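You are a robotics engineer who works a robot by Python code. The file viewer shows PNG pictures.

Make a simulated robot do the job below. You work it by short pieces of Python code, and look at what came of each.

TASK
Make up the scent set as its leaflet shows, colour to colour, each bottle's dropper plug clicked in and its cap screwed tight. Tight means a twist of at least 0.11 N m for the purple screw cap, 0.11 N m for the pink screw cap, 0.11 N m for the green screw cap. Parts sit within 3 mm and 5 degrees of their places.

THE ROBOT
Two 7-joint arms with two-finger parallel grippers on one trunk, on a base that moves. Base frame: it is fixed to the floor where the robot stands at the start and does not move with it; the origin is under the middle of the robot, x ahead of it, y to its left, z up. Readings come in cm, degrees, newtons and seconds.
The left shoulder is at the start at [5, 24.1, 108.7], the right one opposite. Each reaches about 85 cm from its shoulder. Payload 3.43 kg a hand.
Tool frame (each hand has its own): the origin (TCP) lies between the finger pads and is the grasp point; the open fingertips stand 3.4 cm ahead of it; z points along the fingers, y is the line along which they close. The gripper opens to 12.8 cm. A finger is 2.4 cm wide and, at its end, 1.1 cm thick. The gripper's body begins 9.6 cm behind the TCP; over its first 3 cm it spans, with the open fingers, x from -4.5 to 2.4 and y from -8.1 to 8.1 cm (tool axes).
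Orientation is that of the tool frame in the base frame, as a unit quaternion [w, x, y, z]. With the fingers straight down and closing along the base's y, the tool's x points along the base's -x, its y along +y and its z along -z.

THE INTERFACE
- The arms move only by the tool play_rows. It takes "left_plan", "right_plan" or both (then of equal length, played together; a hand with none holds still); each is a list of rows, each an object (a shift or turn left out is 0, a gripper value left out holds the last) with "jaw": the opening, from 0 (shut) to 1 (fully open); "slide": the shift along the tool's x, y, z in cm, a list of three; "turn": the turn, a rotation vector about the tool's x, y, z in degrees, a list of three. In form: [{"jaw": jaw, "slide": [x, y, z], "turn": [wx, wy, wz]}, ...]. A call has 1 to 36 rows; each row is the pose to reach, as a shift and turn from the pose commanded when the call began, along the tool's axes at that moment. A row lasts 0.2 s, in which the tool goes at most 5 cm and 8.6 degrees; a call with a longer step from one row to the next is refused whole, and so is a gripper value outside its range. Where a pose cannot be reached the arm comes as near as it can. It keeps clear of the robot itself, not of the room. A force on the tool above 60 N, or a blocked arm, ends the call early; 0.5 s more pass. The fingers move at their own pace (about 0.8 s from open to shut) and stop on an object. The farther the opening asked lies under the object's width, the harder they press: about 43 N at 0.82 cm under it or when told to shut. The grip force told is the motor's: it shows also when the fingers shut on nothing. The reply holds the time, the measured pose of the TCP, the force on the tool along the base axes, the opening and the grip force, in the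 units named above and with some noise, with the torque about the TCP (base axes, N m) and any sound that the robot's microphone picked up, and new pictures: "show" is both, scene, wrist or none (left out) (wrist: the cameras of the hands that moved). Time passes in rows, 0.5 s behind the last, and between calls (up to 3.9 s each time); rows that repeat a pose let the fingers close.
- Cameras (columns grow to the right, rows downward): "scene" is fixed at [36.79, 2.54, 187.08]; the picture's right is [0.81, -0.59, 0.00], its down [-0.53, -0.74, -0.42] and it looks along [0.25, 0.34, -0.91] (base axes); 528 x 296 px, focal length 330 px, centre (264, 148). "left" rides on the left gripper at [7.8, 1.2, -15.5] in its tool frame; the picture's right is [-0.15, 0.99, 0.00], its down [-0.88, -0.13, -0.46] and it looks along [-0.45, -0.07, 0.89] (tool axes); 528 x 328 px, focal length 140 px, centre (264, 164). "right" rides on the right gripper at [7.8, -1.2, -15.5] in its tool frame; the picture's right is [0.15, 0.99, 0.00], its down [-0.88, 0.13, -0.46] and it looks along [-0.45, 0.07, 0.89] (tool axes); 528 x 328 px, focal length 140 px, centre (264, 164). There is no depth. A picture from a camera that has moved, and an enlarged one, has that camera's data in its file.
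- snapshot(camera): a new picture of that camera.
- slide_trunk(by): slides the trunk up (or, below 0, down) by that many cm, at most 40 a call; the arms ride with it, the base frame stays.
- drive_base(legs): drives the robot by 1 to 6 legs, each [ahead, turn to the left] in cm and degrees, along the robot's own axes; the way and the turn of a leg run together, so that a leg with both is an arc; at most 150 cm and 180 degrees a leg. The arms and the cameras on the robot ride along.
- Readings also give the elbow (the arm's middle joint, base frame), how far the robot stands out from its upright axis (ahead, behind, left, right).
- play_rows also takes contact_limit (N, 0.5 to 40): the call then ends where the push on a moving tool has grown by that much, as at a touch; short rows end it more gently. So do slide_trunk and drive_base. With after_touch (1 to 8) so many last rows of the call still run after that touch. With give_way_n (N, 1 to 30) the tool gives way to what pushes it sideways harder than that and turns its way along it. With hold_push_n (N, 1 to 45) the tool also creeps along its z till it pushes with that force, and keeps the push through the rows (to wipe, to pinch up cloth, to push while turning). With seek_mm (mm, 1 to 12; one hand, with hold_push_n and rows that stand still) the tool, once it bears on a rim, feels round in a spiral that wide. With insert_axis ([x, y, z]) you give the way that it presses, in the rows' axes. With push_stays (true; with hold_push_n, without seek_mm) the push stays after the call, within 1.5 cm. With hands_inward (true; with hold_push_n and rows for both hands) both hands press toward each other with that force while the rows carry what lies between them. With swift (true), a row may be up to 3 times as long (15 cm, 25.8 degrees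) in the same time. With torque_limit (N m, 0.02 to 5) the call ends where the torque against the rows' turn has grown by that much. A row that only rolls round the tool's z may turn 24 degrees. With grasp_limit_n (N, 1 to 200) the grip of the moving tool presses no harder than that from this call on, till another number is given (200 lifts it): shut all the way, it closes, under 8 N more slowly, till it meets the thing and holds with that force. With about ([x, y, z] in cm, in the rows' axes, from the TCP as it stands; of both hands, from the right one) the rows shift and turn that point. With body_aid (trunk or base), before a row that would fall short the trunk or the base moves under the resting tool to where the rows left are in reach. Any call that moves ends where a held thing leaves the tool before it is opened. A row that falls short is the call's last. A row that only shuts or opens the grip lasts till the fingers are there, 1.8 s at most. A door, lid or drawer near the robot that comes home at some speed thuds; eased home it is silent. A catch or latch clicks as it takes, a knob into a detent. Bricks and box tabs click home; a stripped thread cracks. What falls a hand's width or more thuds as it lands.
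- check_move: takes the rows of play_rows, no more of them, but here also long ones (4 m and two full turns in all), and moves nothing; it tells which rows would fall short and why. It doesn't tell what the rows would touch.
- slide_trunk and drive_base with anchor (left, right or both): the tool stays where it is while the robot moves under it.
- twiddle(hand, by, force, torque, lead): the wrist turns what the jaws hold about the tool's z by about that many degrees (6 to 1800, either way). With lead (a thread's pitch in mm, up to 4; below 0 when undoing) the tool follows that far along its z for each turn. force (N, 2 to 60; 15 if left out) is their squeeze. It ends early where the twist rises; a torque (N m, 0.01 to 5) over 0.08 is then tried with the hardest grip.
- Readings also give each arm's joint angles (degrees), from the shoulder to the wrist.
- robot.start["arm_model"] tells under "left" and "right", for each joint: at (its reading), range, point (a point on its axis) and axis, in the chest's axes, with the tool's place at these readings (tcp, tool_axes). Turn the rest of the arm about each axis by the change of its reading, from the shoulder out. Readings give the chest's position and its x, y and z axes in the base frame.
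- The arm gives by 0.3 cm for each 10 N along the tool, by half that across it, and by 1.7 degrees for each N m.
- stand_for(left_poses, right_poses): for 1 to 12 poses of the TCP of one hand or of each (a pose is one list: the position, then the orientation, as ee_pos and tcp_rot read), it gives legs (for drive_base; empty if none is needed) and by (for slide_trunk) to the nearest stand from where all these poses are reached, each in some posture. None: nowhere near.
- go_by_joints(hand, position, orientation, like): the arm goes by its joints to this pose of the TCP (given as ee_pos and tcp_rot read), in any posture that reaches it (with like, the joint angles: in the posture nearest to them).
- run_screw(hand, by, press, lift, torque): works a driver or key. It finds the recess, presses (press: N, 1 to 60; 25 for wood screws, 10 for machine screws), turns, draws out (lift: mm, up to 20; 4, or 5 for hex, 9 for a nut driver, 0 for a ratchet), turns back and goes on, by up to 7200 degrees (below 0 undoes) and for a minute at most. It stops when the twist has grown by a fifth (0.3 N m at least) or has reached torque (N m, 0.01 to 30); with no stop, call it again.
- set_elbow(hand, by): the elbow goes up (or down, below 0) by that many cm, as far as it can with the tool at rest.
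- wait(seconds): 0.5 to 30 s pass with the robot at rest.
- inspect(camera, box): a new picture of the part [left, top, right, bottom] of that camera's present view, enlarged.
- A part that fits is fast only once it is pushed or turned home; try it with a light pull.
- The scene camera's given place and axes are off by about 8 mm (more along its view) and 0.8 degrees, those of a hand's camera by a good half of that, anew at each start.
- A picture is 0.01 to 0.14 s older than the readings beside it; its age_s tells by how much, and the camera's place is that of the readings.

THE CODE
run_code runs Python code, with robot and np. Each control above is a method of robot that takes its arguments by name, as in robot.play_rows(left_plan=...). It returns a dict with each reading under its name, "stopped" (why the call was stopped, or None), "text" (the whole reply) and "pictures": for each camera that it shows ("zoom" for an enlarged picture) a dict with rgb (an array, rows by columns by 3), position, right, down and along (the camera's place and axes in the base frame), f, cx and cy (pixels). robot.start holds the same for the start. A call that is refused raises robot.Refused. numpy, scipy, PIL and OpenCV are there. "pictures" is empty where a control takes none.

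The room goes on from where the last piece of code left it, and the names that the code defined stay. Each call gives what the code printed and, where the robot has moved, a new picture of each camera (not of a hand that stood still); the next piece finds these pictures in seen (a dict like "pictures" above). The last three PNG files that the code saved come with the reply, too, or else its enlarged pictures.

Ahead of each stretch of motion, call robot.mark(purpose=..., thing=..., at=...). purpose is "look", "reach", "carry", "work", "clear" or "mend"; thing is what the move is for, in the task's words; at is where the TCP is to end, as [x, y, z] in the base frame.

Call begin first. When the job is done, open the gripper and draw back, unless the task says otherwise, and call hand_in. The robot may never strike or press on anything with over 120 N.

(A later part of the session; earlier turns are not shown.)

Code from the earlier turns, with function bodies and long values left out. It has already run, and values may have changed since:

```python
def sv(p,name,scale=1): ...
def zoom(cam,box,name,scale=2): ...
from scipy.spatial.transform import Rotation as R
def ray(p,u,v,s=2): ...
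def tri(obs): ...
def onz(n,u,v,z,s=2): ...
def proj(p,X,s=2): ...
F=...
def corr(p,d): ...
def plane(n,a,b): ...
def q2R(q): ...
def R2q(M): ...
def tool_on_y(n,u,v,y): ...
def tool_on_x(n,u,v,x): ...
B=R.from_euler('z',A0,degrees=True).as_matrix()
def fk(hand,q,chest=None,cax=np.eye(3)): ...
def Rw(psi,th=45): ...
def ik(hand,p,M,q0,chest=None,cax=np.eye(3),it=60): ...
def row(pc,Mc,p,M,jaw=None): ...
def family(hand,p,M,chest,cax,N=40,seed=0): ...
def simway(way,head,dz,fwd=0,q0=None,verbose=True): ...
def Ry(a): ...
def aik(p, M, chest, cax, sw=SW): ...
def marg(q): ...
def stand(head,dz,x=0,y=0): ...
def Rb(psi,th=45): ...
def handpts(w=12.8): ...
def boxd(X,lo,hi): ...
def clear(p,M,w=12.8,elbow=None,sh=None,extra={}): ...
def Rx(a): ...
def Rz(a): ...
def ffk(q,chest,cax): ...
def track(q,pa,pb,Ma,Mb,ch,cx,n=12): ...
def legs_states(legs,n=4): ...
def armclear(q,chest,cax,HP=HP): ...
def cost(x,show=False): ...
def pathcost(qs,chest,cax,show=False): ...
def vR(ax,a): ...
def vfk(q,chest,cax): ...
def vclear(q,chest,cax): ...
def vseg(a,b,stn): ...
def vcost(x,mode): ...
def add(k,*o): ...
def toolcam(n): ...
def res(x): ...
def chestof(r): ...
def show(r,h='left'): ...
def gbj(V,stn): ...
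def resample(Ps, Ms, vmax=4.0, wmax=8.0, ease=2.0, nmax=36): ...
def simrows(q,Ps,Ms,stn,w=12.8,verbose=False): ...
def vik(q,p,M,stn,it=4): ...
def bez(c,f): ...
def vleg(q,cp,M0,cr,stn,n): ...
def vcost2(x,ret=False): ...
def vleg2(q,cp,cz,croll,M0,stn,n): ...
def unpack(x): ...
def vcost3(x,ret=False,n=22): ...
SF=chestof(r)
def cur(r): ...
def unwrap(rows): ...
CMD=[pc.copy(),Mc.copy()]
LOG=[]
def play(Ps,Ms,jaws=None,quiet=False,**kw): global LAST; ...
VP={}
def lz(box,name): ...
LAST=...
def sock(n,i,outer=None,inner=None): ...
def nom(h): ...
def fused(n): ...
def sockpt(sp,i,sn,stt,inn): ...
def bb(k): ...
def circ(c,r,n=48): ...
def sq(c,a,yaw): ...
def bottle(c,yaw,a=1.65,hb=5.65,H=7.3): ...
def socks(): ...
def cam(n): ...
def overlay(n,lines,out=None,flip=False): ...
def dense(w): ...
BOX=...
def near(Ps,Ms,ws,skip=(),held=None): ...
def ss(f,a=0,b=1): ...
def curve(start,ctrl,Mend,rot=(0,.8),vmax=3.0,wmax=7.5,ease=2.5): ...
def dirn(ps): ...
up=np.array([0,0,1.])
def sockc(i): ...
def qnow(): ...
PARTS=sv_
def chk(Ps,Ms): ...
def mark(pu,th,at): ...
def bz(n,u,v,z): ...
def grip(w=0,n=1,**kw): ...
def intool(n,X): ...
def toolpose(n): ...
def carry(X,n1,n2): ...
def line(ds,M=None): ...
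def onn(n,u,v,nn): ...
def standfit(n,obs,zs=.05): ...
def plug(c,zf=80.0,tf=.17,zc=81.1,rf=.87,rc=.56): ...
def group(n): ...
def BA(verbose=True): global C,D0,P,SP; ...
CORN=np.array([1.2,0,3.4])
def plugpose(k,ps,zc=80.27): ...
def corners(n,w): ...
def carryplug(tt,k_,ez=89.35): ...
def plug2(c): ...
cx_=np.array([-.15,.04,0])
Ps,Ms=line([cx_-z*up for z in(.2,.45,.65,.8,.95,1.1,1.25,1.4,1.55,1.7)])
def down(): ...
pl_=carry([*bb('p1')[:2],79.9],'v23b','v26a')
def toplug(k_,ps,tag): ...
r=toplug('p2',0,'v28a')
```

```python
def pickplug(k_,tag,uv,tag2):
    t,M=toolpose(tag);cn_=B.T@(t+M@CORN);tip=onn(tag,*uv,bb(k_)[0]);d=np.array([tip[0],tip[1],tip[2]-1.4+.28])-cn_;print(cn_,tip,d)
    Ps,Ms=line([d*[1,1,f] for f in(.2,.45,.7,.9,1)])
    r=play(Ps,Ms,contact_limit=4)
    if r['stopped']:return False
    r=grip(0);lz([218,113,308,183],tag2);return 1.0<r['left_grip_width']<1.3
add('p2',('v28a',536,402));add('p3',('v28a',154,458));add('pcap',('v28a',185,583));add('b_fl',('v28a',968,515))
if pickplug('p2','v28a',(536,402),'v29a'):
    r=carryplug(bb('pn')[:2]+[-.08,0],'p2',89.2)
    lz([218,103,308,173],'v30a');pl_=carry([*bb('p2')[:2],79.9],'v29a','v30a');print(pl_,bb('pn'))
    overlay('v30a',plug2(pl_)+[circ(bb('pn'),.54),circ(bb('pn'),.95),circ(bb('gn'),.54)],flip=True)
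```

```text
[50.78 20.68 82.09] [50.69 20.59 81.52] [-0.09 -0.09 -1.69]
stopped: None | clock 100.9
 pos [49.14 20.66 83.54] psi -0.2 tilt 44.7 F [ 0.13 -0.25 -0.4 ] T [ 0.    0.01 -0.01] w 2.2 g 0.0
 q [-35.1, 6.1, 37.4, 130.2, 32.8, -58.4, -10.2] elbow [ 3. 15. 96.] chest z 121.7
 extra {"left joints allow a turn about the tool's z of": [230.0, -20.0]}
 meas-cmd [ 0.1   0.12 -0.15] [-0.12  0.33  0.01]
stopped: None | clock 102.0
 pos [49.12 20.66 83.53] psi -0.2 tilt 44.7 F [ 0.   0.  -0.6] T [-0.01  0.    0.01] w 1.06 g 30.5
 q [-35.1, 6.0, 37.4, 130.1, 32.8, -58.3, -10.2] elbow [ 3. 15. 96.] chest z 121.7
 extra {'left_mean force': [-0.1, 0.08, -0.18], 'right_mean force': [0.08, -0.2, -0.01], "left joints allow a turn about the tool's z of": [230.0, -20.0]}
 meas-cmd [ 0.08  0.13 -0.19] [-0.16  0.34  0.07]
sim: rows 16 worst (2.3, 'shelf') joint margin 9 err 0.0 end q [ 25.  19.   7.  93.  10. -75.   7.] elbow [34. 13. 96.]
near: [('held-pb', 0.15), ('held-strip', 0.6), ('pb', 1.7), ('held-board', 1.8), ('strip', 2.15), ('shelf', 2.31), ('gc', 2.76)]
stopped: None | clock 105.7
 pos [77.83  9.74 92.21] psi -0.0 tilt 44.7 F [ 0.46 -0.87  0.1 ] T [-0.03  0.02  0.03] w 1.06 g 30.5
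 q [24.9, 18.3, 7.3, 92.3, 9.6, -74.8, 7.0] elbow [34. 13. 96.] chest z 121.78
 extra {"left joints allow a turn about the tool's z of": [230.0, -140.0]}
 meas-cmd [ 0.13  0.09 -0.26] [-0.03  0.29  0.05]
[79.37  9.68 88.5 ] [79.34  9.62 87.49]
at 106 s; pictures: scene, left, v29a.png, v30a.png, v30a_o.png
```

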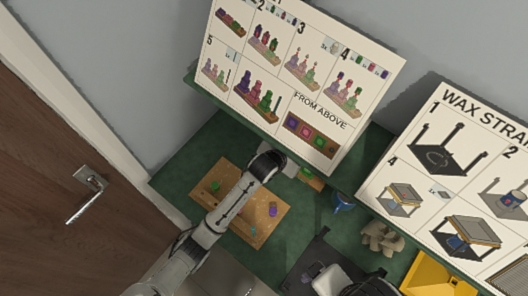

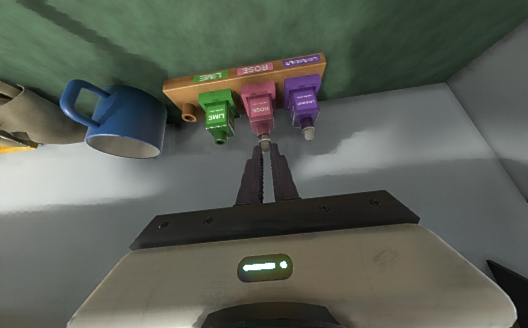

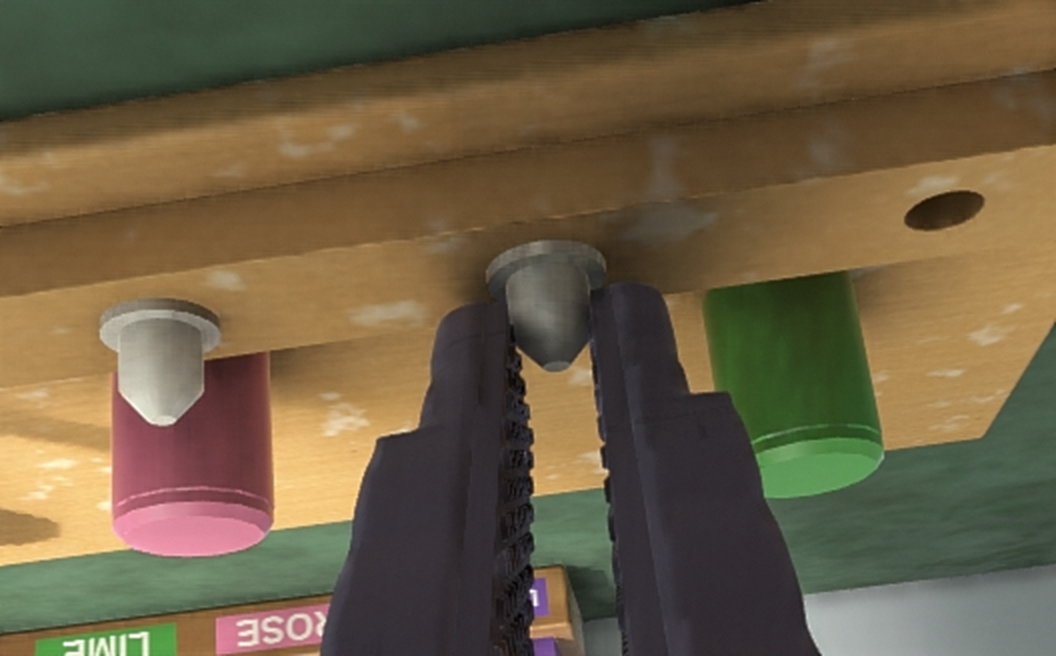

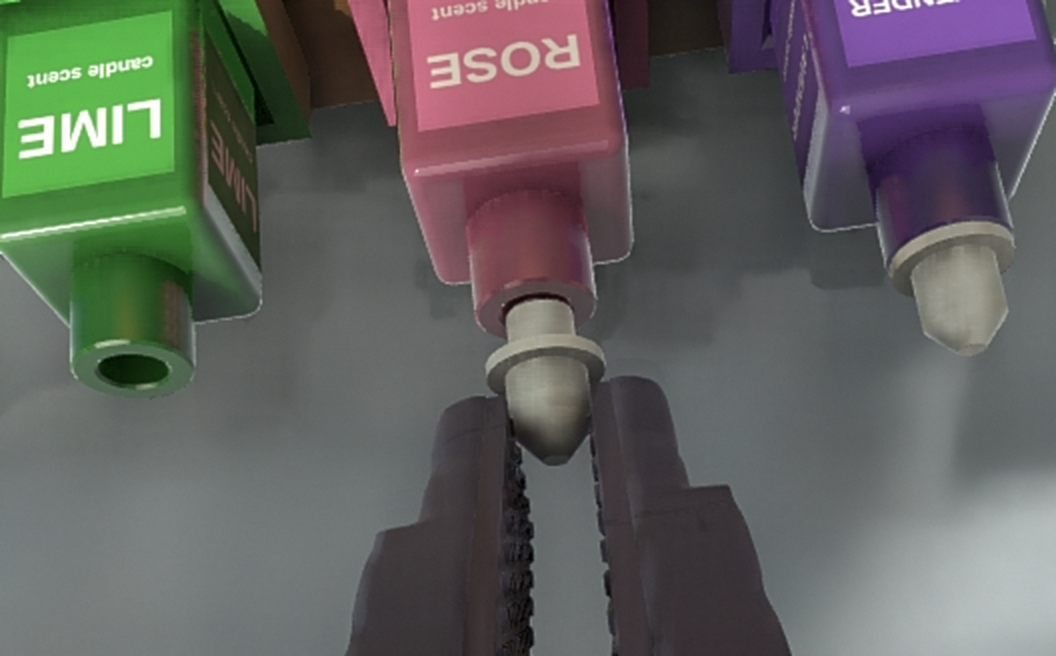

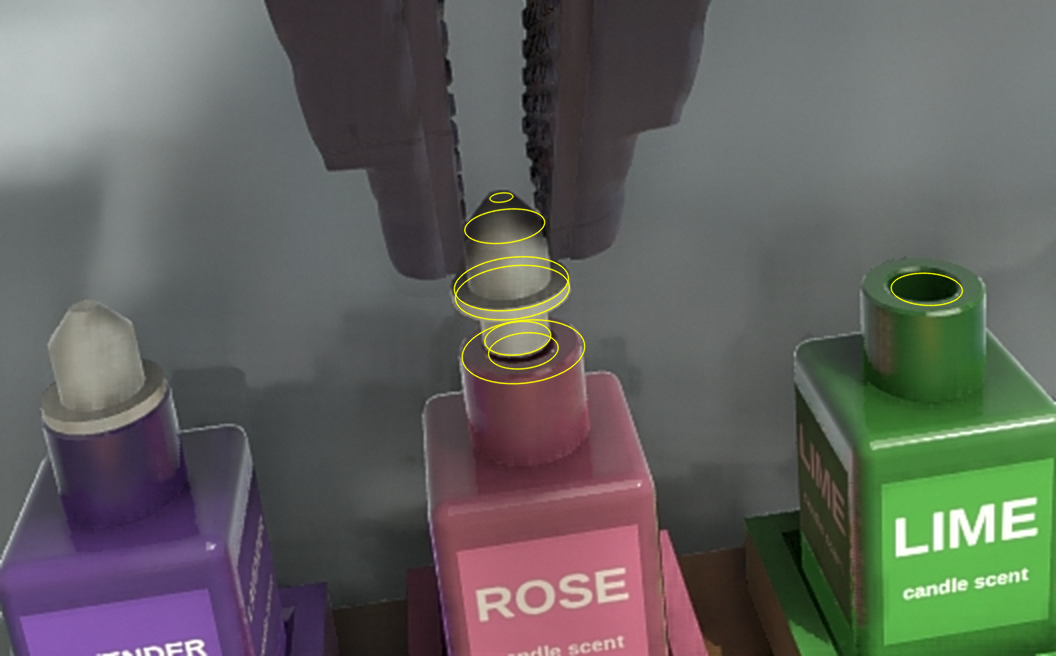

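```python
def sync(n=3):
    # re-estimate the commanded pose from the last n free-air readings
    ds=[cur(r_)[0]-p_ for r_,p_,M_ in LOG[-n:]];rs=[R.from_matrix(cur(r_)[1]@M_.T).as_rotvec() for r_,p_,M_ in LOG[-n:]]
    CMD[0]=CMD[0]+np.mean(ds,0);CMD[1]=R.from_rotvec(np.mean(rs,0)).as_matrix()@CMD[1]
sync(4)
add('gn',('v30a',134,369));add('p3',('v29a',162,421));F['vtip']=[('v27a',553,474),('v30a',972,350)]
Ps,Ms=line([[-.05,-.09,-.08]]);r=play(Ps,Ms)
mark('work','dropper plug',B.T@CMD[0]-.8*up)
r=play([CMD[0]]*6,[CMD[1]]*6,hold_push_n=20,seek_mm=2.5,insert_axis=down())
lz([218,103,308,173],'v31a');print(carry([*bb('p2')[:2],79.9],'v29a','v31a'))
```

```text
stopped: None | clock 106.1
 pos [77.81  9.66 92.11] psi -0.0 tilt 44.7 F [-0.49  0.46  0.6 ] T [ 0.01 -0.    0.  ] w 1.06 g 30.2
 q [24.7, 18.2, 7.3, 92.5, 9.6, -74.7, 7.1] elbow [34. 12. 96.] chest z 121.78
 extra {"left joints allow a turn about the tool's z of": [230.0, -140.0]}
 meas-cmd [ 0.03 -0.01 -0.07] [ 0.03 -0.06  0.  ]
stopped: stopped in row 6 (left hand): it sank and bears again, or is held from two sides; the commanded pose is now the measured one | clock 109.2
 pos [78.03  9.53 91.08] psi 0.2 tilt 48.1 F [-1.96  0.08  3.3 ] T [ 0.04 -0.    0.  ] w 1.06 g 30.7
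 q [21.8, 17.5, 7.7, 92.6, 8.7, -68.7, 7.4] elbow [33. 13. 95.] chest z 121.78
 extra {'left_mean force': [-0.21, 0.06, 8.4], 'right_mean force': [-0.1, -0.16, 0.0], "left joints allow a turn about the tool's z of": [240.0, -130.0], 'the left tool went since the first touch': [0.15, 0.05, -1.03], 'heard': 'snap', 'stopped in row 6 (left hand)': 'it sank and bears again, or is held from two sides; the commanded pose is now the measured one'}
 meas-cmd [0. 0. 0.] [0. 0. 0.]
[79.76  9.6  87.49]
at 109 s; pictures: scene, left, v31a.png
```

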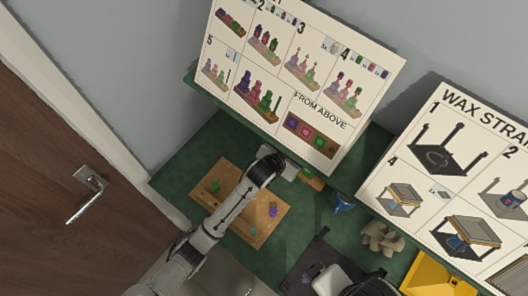

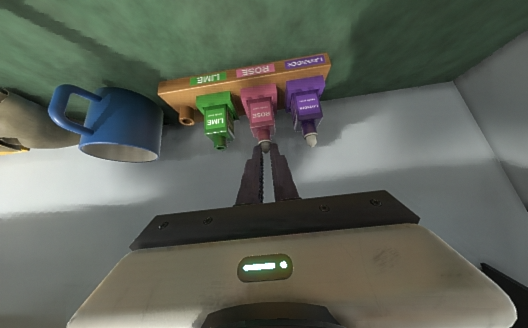

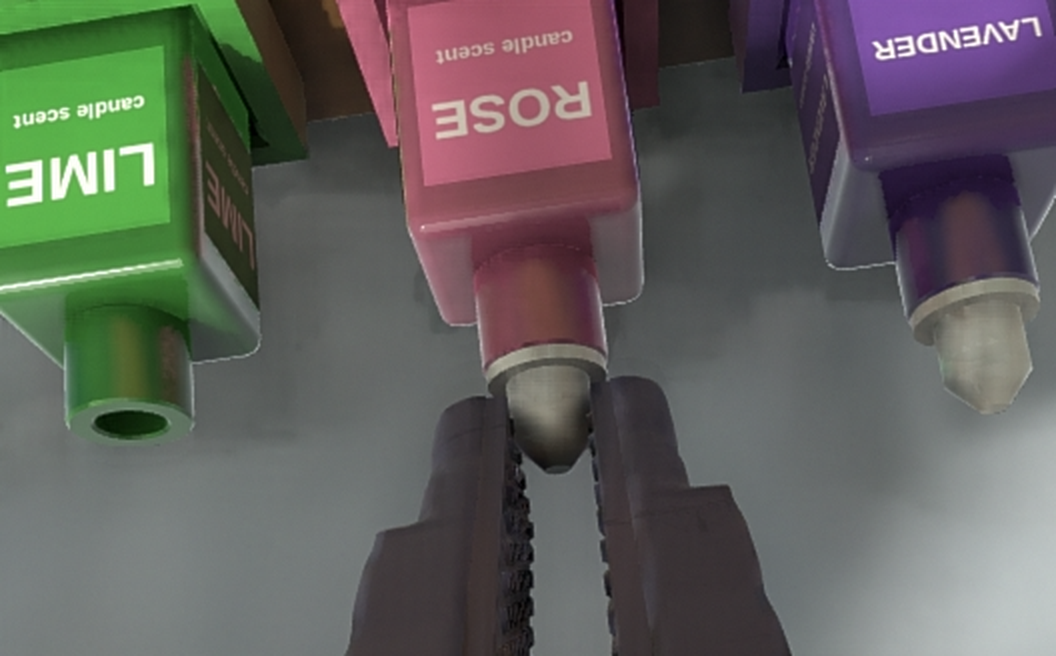

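```python
mark('clear','dropper plug',B.T@CMD[0]+[-3,0,2])
r=grip(2.2);lz([218,103,308,173],'v32a');sync(1)
PARTS['p2']=['cyl',bb('pn')+1.56*up,.6]
r=toplug('p3',-14,'v33a');sync(1)
```

```text
stopped: None | clock 110.1
 pos [78.07  9.63 90.65] psi -0.1 tilt 47.9 F [-0.41  0.02 -0.5 ] T [-0.02  0.02  0.04] w 2.18 g 0.0
 q [21.9, 17.5, 7.6, 92.2, 8.8, -68.5, 7.3] elbow [33. 13. 95.] chest z 121.88
 extra {'left_mean force': [-0.24, 0.1, 0.96], 'right_mean force': [0.1, 0.03, 0.11], "left joints allow a turn about the tool's z of": [240.0, -130.0]}
 meas-cmd [ 0.09  0.01 -0.28] [-0.08  0.17 -0.16]
sim: rows 12 worst (4.3, 'stick') joint margin 10 err 0.0 end q [-39.  14.  32. 134.  40. -58. -13.] elbow [ 3. 19. 98.]
near: [('p2', 0.51), ('pb', 0.78), ('p3', 0.83), ('pc', 1.61), ('strip', 2.22), ('vb', 3.28), ('gb', 3.36)]
stopped: None | clock 112.9
 pos [49.24 15.06 85.52] psi -13.6 tilt 45.2 F [-0.61  0.4   0.6 ] T [-0.01 -0.01 -0.03] w 2.18 g 0.0
 q [-39.0, 13.3, 32.4, 134.0, 39.7, -58.0, -13.7] elbow [ 3. 19. 98.] chest z 121.92
 extra {"left joints allow a turn about the tool's z of": [220.0, -50.0]}
 meas-cmd [0.03 0.04 0.16] [ 0.1  -0.22  0.21]
at 113 s; pictures: scene, left, v32a.png, v33a.png, v33a_o.png
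```

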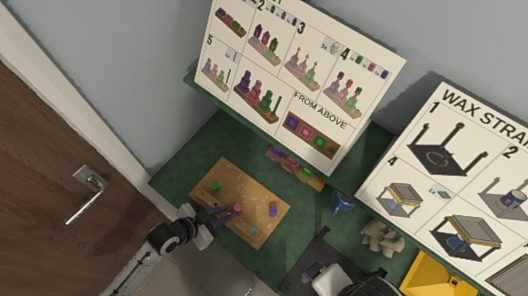

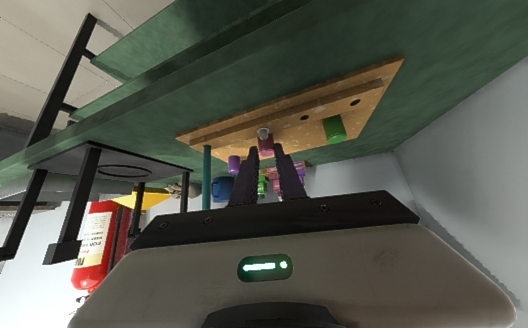

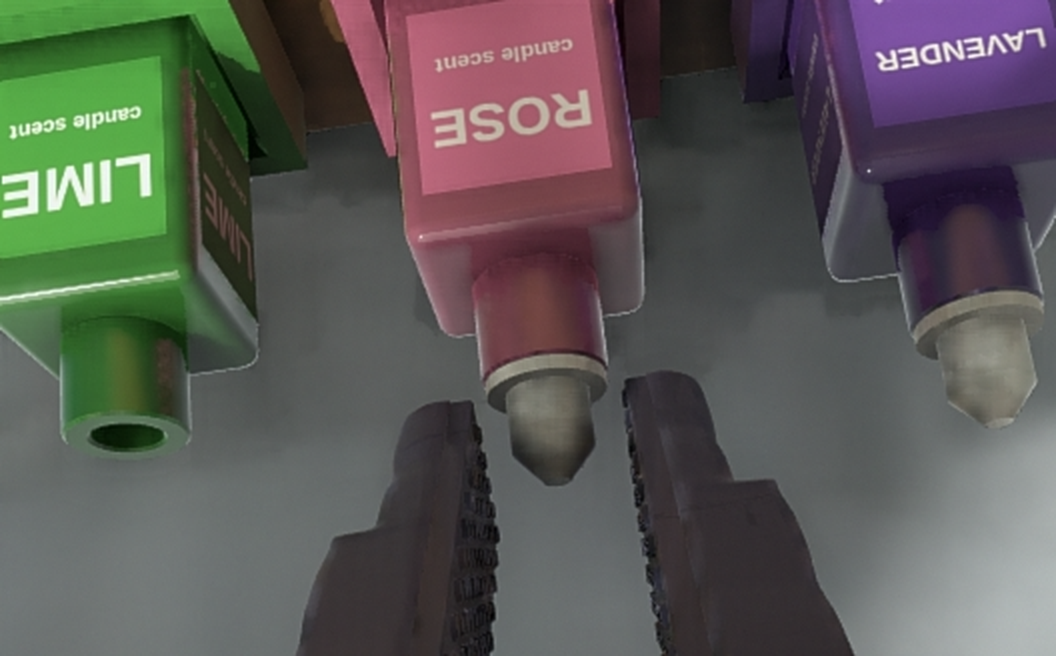

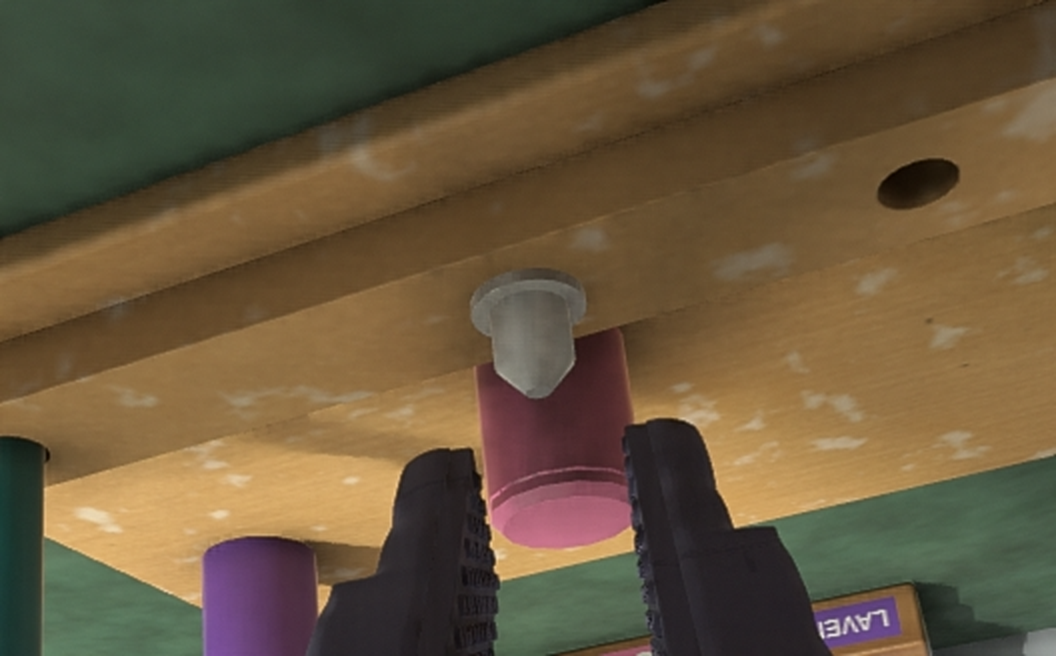

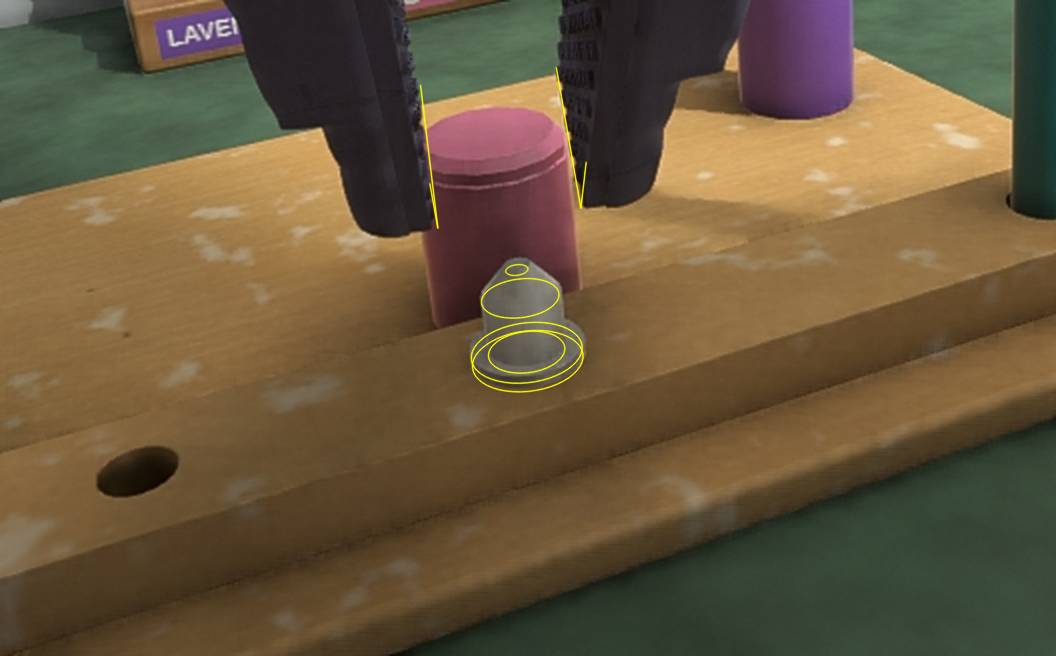

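```python
add('p3',('v33a',538,393));add('pcap',('v33a',563,522));add('gn',('v32a',126,436));add('vtip',('v32a',996,424));F['ptip']=[('v32a',558,481)]
if pickplug('p3','v33a',(538,393),'v34a'):
    sync(3)
    r=carryplug(bb('gn')[:2]+[-.08,0],'p3',89.3)
    lz([218,103,308,173],'v35a');lz([240,60,380,160],'v35b');pl_=carry([*bb('p3')[:2],79.93],'v34a','v35a');print(pl_,bb('gn'))
    overlay('v35a',plug2(pl_)+[circ(bb('gn'),.54),circ(bb('gn'),.95)],flip=True)
```

```text
[50.76 14.65 82.34] [50.73 14.62 81.59] [-0.03 -0.04 -1.87]
stopped: None | clock 114.2
 pos [49.08 15.01 83.59] psi -13.6 tilt 45.2 F [-0.27  0.5  -0.4 ] T [-0.01  0.03  0.01] w 2.18 g 0.0
 q [-39.1, 12.3, 30.6, 131.2, 38.9, -54.9, -15.4] elbow [ 3. 18. 97.] chest z 121.92
 extra {"left joints allow a turn about the tool's z of": [230.0, -50.0]}
 meas-cmd [-0.07 -0.04 -0.04] [-0.05  0.03  0.05]
stopped: None | clock 115.3
 pos [49.09 15.   83.6 ] psi -13.6 tilt 45.2 F [-0.15 -0.16 -0.2 ] T [0.03 0.02 0.01] w 1.09 g 29.7
 q [-39.1, 12.3, 30.6, 131.2, 38.9, -54.9, -15.4] elbow [ 3. 18. 97.] chest z 121.92
 extra {'left_mean force': [0.05, 0.16, -0.13], 'right_mean force': [-0.15, -0.22, 0.04], "left joints allow a turn about the tool's z of": [230.0, -50.0]}
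 meas-cmd [-0.07 -0.04 -0.04] [-0.05  0.03  0.05]
sim: rows 16 worst (2.1, 'shelf') joint margin 8 err 0.0 end q [ 27.  15.  -1.  93.   4. -77.  15.] elbow [35. 10. 96.]
near: [('held-gb', 0.3), ('held-strip', 0.63), ('held-pc', 1.33), ('pc', 1.46), ('held-board', 1.83), ('gb', 1.85), ('shelf', 2.1)]
stopped: None | clock 119.0
 pos [77.7   2.96 92.32] psi -0.5 tilt 44.5 F [ 0.1  -0.35 -1.1 ] T [-0.04  0.02  0.03] w 1.09 g 29.8
 q [27.4, 14.2, -0.4, 92.4, 3.6, -76.3, 13.6] elbow [35. 10. 96.] chest z 121.87
 extra {"left joints allow a turn about the tool's z of": [240.0, -110.0]}
 meas-cmd [-0.13 -0.11 -0.16] [ 0.13  0.41 -0.56]
[79.36  3.04 88.64] [79.56  3.12 87.44]
at 119 s; pictures: scene, left, v35a.png, v35b.png, v35a_o.png
```

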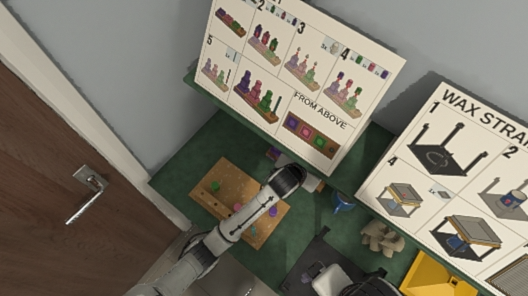

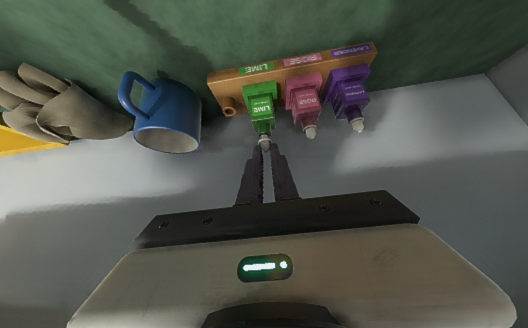

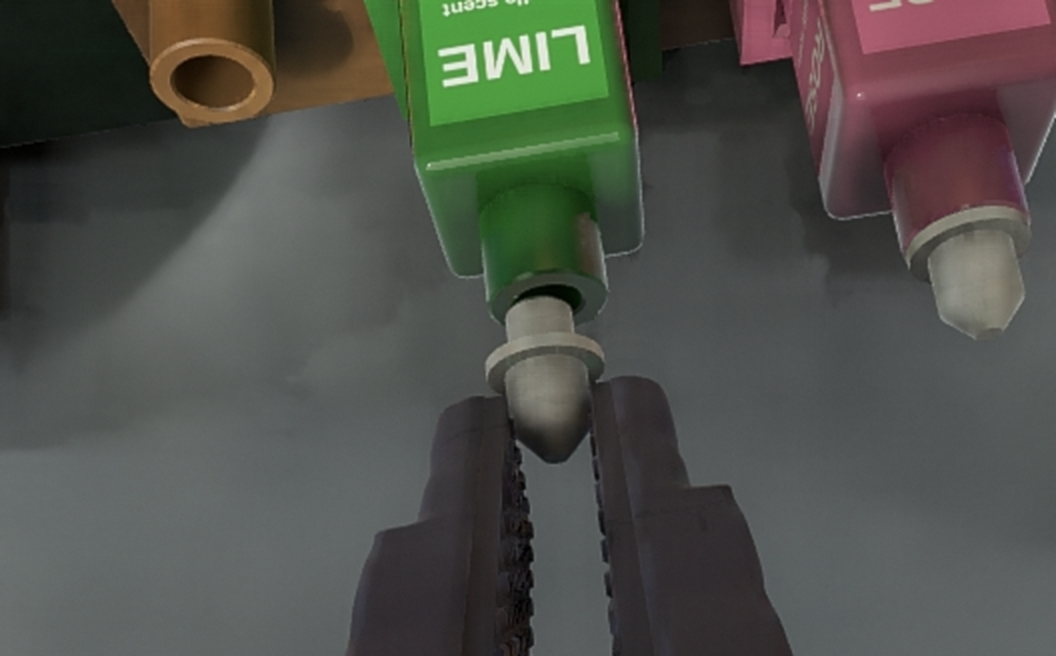

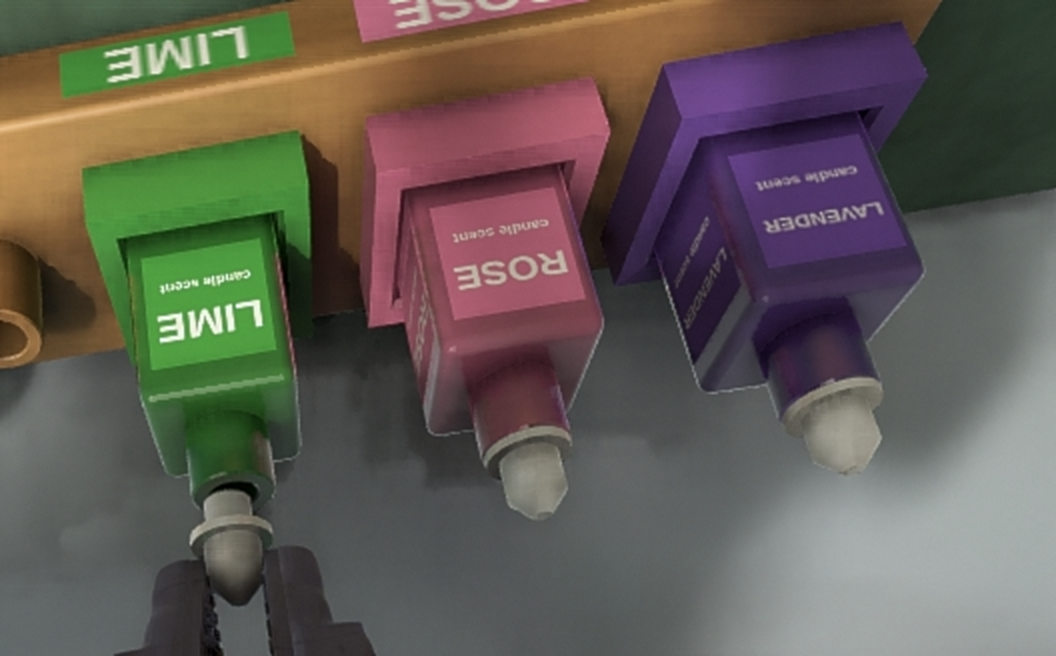

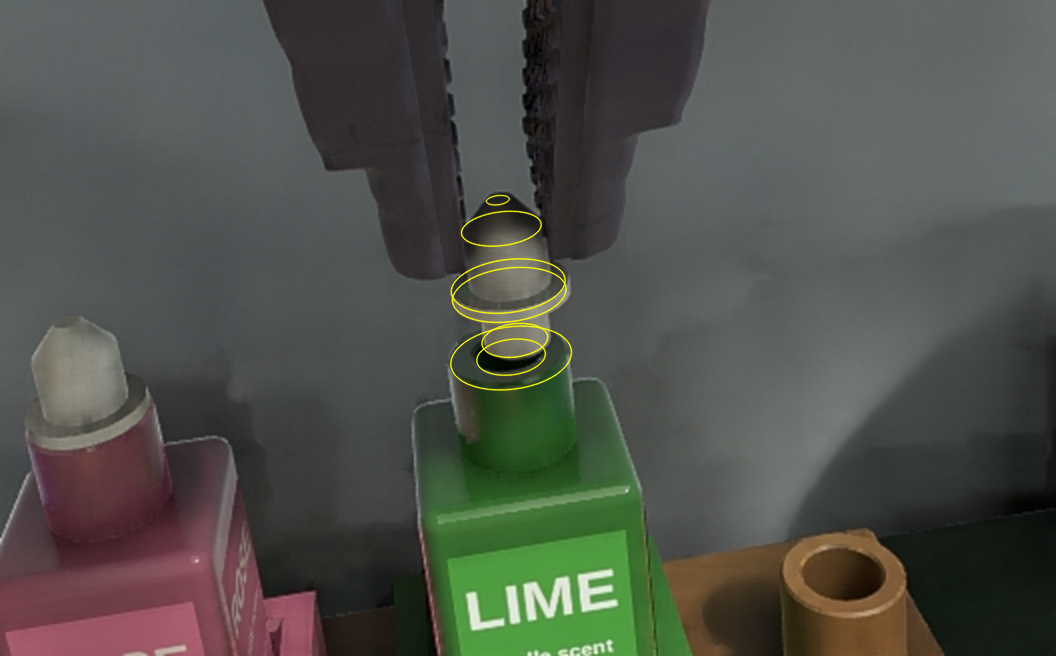

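```python
add('ptip',('v35a',989,333),('v35b',542,514));add('vtip',('v35b',852,469));add('tube',('v35a',212,82))
sock('v35b',2,[(311,188),(87,226)],[(283,211),(119,239)]);sock('v35b',1,[(610,134),(376,177),(368,328)],[(576,160),(402,190)]);sock('v35b',0,[(927,76),(683,122),(615,286)],[(884,106),(700,139)])
Ps,Ms=line([[.14,.14,-.1],[.14,.14,-.28]]);r=play(Ps,Ms)
mark('work','dropper plug',B.T@CMD[0]-.9*up)
r=play([CMD[0]]*6,[CMD[1]]*6,hold_push_n=20,seek_mm=2.5,insert_axis=down())
lz([218,103,308,173],'v36a');print(carry([*bb('p3')[:2],79.93],'v34a','v36a'))
```

```text
stopped: None | clock 119.7
 pos [78.07  3.1  92.06] psi 0.1 tilt 44.6 F [ 0.14 -0.57  0.8 ] T [ 0.02 -0.01 -0.02] w 1.09 g 30.0
 q [27.4, 14.0, -0.4, 91.7, 3.1, -75.7, 14.0] elbow [35. 10. 96.] chest z 121.87
 extra {"left joints allow a turn about the tool's z of": [240.0, -110.0]}
 meas-cmd [-0.01 -0.15 -0.19] [ 0.12  0.4  -0.05]
stopped: stopped in row 6 (left hand): it sank and bears again, or is held from two sides; the commanded pose is now the measured one | clock 122.2
 pos [78.12  3.11 91.23] psi 0.3 tilt 46.4 F [-0.92  0.07  3.1 ] T [ 0.01 -0.    0.01] w 1.09 g 29.4
 q [25.7, 13.8, -0.4, 91.5, 2.2, -72.2, 14.5] elbow [34. 10. 96.] chest z 121.85
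 extra {'left_mean force': [-1.23, 0.14, 7.37], 'right_mean force': [0.04, 0.1, -0.07], "left joints allow a turn about the tool's z of": [280.0, -110.0], 'the left tool went since the first touch': [0.07, 0.04, -0.17], 'heard': 'snap', 'stopped in row 6 (left hand)': 'it sank and bears again, or is held from two sides; the commanded pose is now the measured one'}
 meas-cmd [0. 0. 0.] [0. 0. 0.]
[79.79  3.18 87.59]
at 122 s; pictures: scene, left, v36a.png
```

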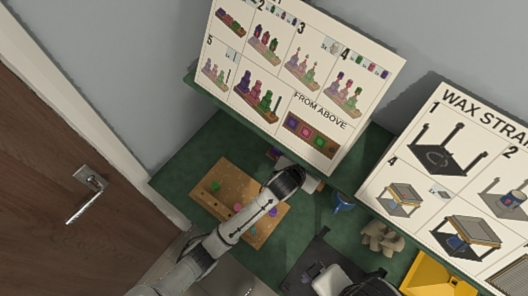

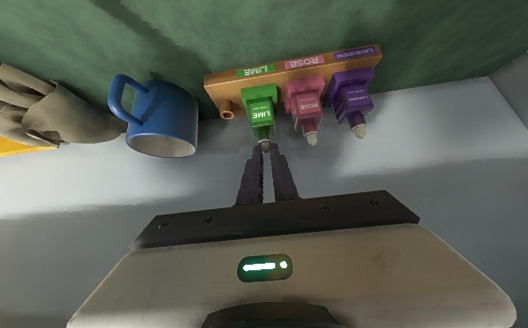

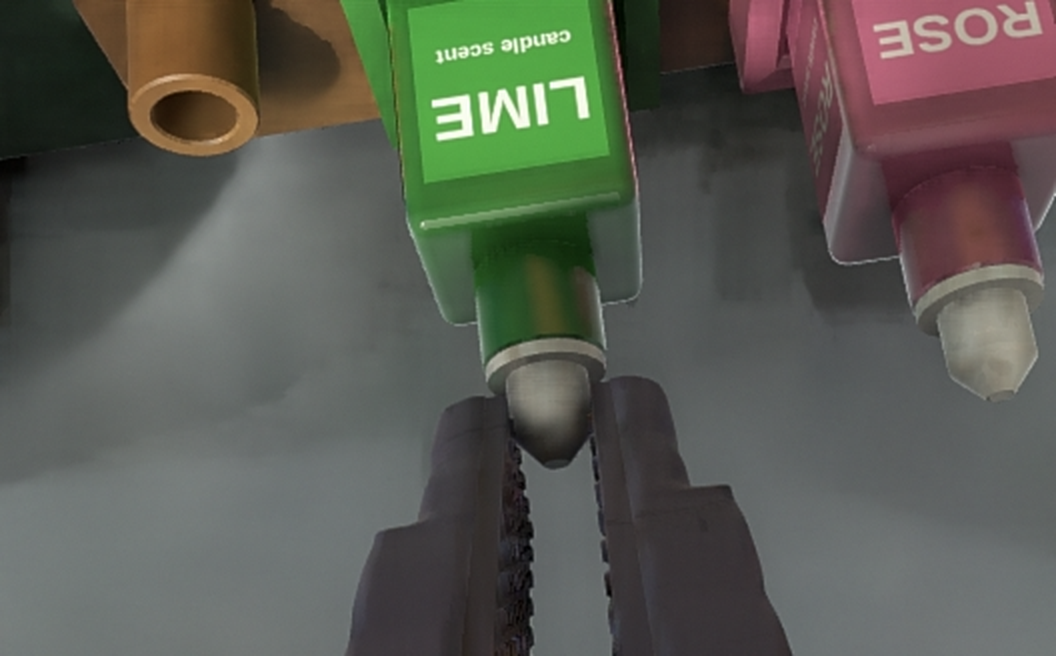

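```python
mark('clear','dropper plug',B.T@CMD[0]+[-3,0,2])
r=grip(2.4);lz([218,103,308,173],'v37a');lz([240,60,385,165],'v37b');sync(1)
PARTS['p3']=['cyl',bb('gn')+1.56*up,.6]
BOX['bracket']=([68,35.5,107],[86,39,115])
OFF=.8;HZ=3.95
def cappose(c,zb,ps):return np.array([c[0],c[1],zb+HZ])-OFF*dirn(ps)
def arc(c,z0,z1,a0,a1,step=8.0,ease=1.5):
    fs=np.linspace(0,1,100);return resample([B@cappose(c,z0+(z1-z0)*f,a0+(a1-a0)*f) for f in fs],[Rb(a0+(a1-a0)*f) for f in fs],4,step,ease)
sv_=dict(PARTS);q=qnow();s0=list(CMD)
for k_,nk,ps,a0,a1 in(('gc','gn',15,40,-60),('pc','pn',-15,50,-58),('vc','vn',-72,55,-50)):
    c=PARTS[k_][1];g=cappose(c,78.74,ps);top=g+3.5*up;b0=B.T@s0[0]
    Ps,Ms=curve(s0,[b0+[-1,0,3.5],b0+[-6,0,4],top+[5,0,3],top+1.5*up,top],Rb(ps),rot=(.2,.9),vmax=3.2,ease=2.5);q=simrows(q,Ps,Ms,SF,4);near(Ps+[B@g],Ms+[Rb(ps)],4)
    e=cappose(bb(nk),89.45,a0);held=(np.vstack([circ([*c[:2],78.74],1.4)])-g)@B.T@Rb(ps)
    Ps,Ms=curve((B@g,Rb(ps)),[g+5*up,g+7*up+[3,0,0],e+[-9,0,.8],e+[-2,0,.6],e],Rb(a0),rot=(.15,.9),vmax=3,wmax=8.3,ease=2.5);q=simrows(q,Ps,Ms,SF,2.8);near(Ps,Ms,2.8,skip=[k_],held=held)
    PARTS[k_]=['cyl',np.array([*bb(nk)[:2],89.5]),1.4]
    for rep in range(2):
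        Ps,Ms=arc(bb(nk),86.2,85.9,a0,a1);q=simrows(q,Ps,Ms,SF,3.7)
        if rep==0:near(Ps,Ms,3.7);P2,M2=arc(bb(nk),86,86,a1,a0);q=simrows(q,P2,M2,SF,3.7)
    s0=[Ps[-1],Ms[-1]];print()
PARTS=sv_
```

```text
stopped: None | clock 123.0
 pos [78.05  3.13 90.84] psi -0.0 tilt 46.0 F [ 0.1  -0.03  0.2 ] T [-0.01 -0.02  0.01] w 2.38 g 0.1
 q [25.8, 13.8, -0.3, 91.2, 2.6, -72.3, 14.5] elbow [34. 10. 96.] chest z 121.87
 extra {'left_mean force': [-0.46, 0.05, 1.85], 'right_mean force': [0.11, -0.23, 0.0], "left joints allow a turn about the tool's z of": [280.0, -110.0]}
 meas-cmd [-0.02 -0.01 -0.29] [-0.33  0.41 -0.02]
sim: rows 13 worst (3.2, 'shelf') joint margin 16 err 0.0 end q [-25.  13.  34. 128.  17. -67.  12.] elbow [10. 17. 94.]
near: [('gc', 0.6), ('board', 0.69), ('p3', 1.37), ('gb', 1.54), ('strip', 1.54), ('pb', 2.51), ('p2', 2.56)]
sim: rows 15 worst (-0.5, 'shelf') joint margin 16 err 0.0 end q [ 41.  -1.  -2.  73. -36. -87.  50.] elbow [ 39.   0. 100.]
near: [('shelf', -1.32), ('held-p3', 0.61), ('held-board', 0.85), ('p3', 1.33), ('held-strip', 1.35), ('board', 1.55), ('held-gb', 2.02)]
sim: rows 14 worst (0.9, 'wallB') joint margin 23 err 0.0 end q [ 42.  30.   0.  55.  61. -79. -62.] elbow [ 41.  16. 103.]
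near: [('gc', 0.45), ('gb', 0.8), ('wallB', 1.13), ('p3', 1.25), ('p2', 1.59), ('shelf', 1.72), ('pb', 1.93)]
sim: rows 14 worst (1.5, 'wallB') joint margin 23 err 0.0 end q [ 39.   0.  -4.  70. -35. -83.  55.] elbow [39.  1. 99.]
sim: rows 14 worst (0.9, 'wallB') joint margin 24 err 0.0 end q [ 42.  31.  -2.  55.  63. -78. -62.] elbow [ 41.  17. 103.]

sim: rows 12 worst (0.9, 'shelf') joint margin 13 err 0.0 end q [-29.  16.  30. 131.  38. -65. -13.] elbow [ 8. 19. 95.]
near: [('shelf', -0.17), ('gc', 0.0), ('p3', 0.09), ('pc', 0.6), ('board', 0.69), ('strip', 0.82), ('gb', 0.93)]
sim: rows 13 worst (-0.5, 'shelf') joint margin 14 err 0.0 end q [ 43.   0.   5.  70. -41. -87.  53.] elbow [ 40.   1. 100.]
near: [('shelf', -1.7), ('held-strip', 0.37), ('held-p2', 0.57), ('held-board', 0.85), ('p2', 1.28), ('board', 1.55), ('strip', 1.57)]
sim: rows 15 worst (1.4, 'wallB') joint margin 24 err 0.0 end q [ 42.  33.   6.  50.  61. -81. -68.] elbow [ 41.  18. 104.]
near: [('pc', 0.45), ('pb', 0.75), ('gc', 0.78), ('p2', 1.25), ('p1', 1.43), ('wallB', 1.62), ('p3', 1.71)]
sim: rows 15 worst (2.0, 'wallB') joint margin 25 err 0.0 end q [ 41.   2.   3.  67. -39. -84.  57.] elbow [39.  2. 99.]
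sim: rows 15 worst (1.4, 'wallB') joint margin 25 err 0.0 end q [ 42.  34.   4.  50.  63. -81. -68.] elbow [ 41.  19. 104.]

sim: rows 9 worst (1.0, 'shelf') joint margin 27 err 0.0 end q [  3.  32.  16.  97.  72. -87. -62.] elbow [26. 22. 96.]
near: [('shelf', -0.11), ('pc', 0.0), ('p2', 0.0), ('vc', 0.6), ('board', 0.69), ('pb', 0.76), ('gc', 1.98)]
sim: rows 20 worst (-0.5, 'shelf') joint margin 25 err 0.0 end q [ 43.   6.   7.  68. -38. -87.  54.] elbow [ 41.   4. 101.]
near: [('shelf', -1.71), ('held-p1', 0.59), ('held-board', 0.85), ('p1', 1.3), ('board', 1.55), ('held-vb', 1.98), ('wallB', 2.02)]
sim: rows 15 worst (1.2, 'bracket') joint margin 30 err 0.0 end q [ 39.  38.   9.  50.  63. -79. -66.] elbow [ 39.  21. 104.]
near: [('vc', 0.45), ('pc', 0.64), ('bracket', 0.67), ('vb', 0.76), ('p1', 1.25), ('p2', 1.52), ('shelf', 1.72)]
sim: rows 15 worst (1.8, 'wallB') joint margin 31 err 0.0 end q [ 41.   8.   4.  65. -36. -84.  58.] elbow [ 40.   5. 100.]
sim: rows 15 worst (1.2, 'bracket') joint margin 31 err 0.0 end q [ 39.  39.   7.  50.  65. -78. -65.] elbow [ 39.  21. 104.]
at 123 s; pictures: scene, left, v37a.png, v37b.png
```

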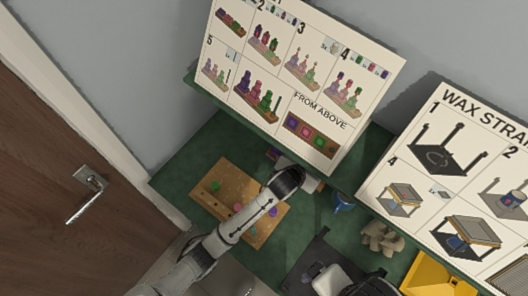

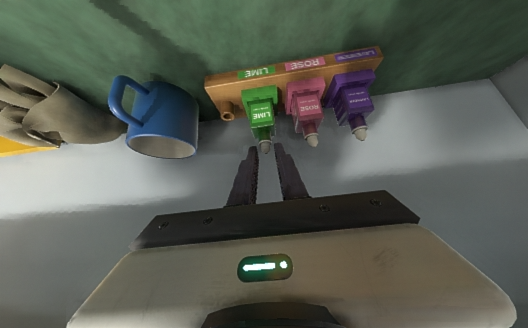

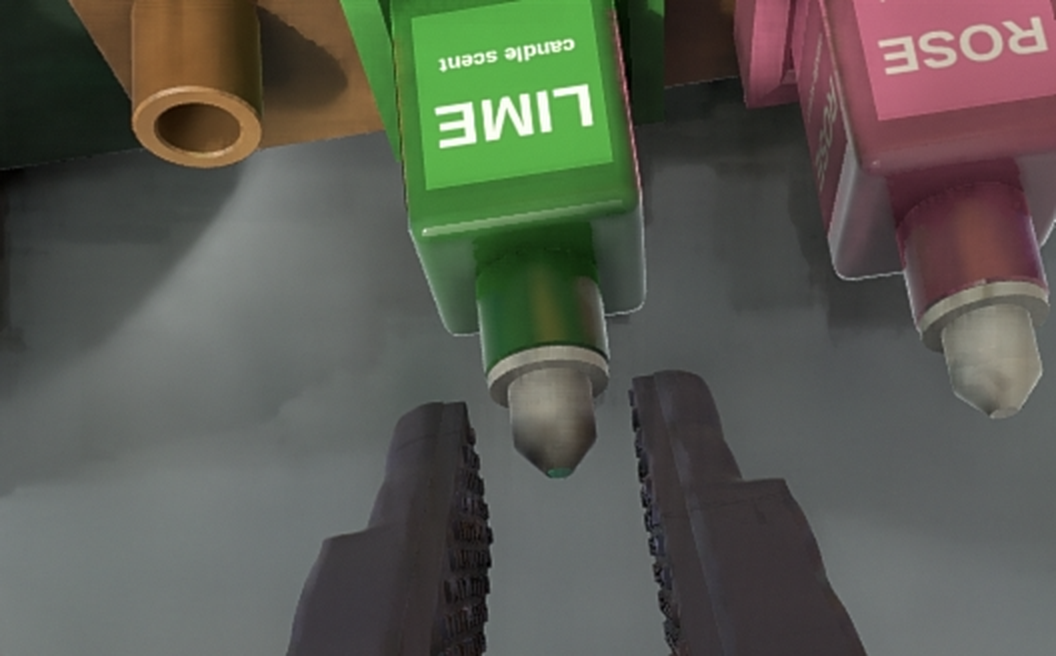

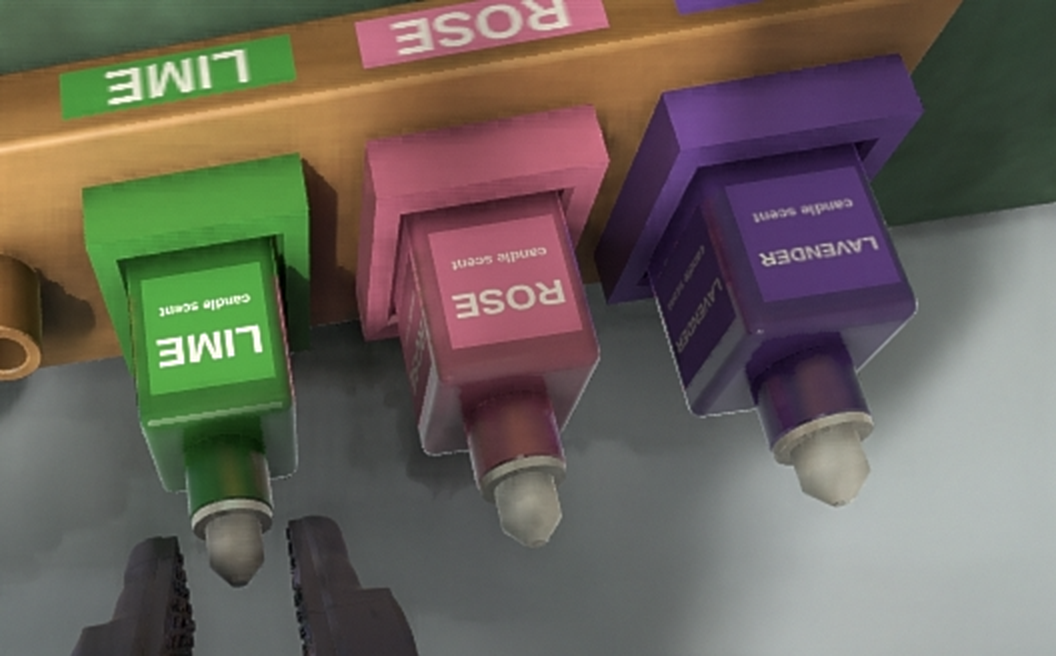

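```python
add('ptip',('v37a',1005,413),('v37b',537,541),('v36a',1000,396));add('vtip',('v37b',842,501));F['gtip']=[('v37a',559,473),('v37b',240,581)];add('tube',('v37a',197,126),('v36a',194,115))
sock('v37b',2,[(310,214),(85,247)],[(283,233),(117,261)]);sock('v37b',1,[(609,163),(373,202),(363,341)],[(574,187),(400,215)]);sock('v37b',0,[(923,109),(678,151),(609,304)],[(880,137),(696,167)])
def boxl(lo,hi):
    c=np.array([[x,y,z] for x in(lo[0],hi[0]) for y in(lo[1],hi[1]) for z in(lo[2],hi[2])]);return [c[[a,b]] for a in range(8) for b in range(a) if bin(a^b).count('1')==1]
def handlines(n):
    _,t,M=VP[n];L=boxl([-4.5,-8.1,-15.5],[2.4,8.1,-9.6])+boxl([-7,-2,-17],[-4.5,2,-12.5])+[circ([0,0,z],4.6) for z in(-17,-20,-27)]+boxl([6.3,-.4,-18.3],[9.5,2.8,-14.8])
    return [(l@M.T+t)@B for l in L]
overlay('s3',handlines('v2a'));overlay('s4',handlines('v3a'));overlay('r5b',handlines('v12a'))
```

```text
at 123 s; pictures: s3_o.png, s4_o.png, r5b_o.png
```

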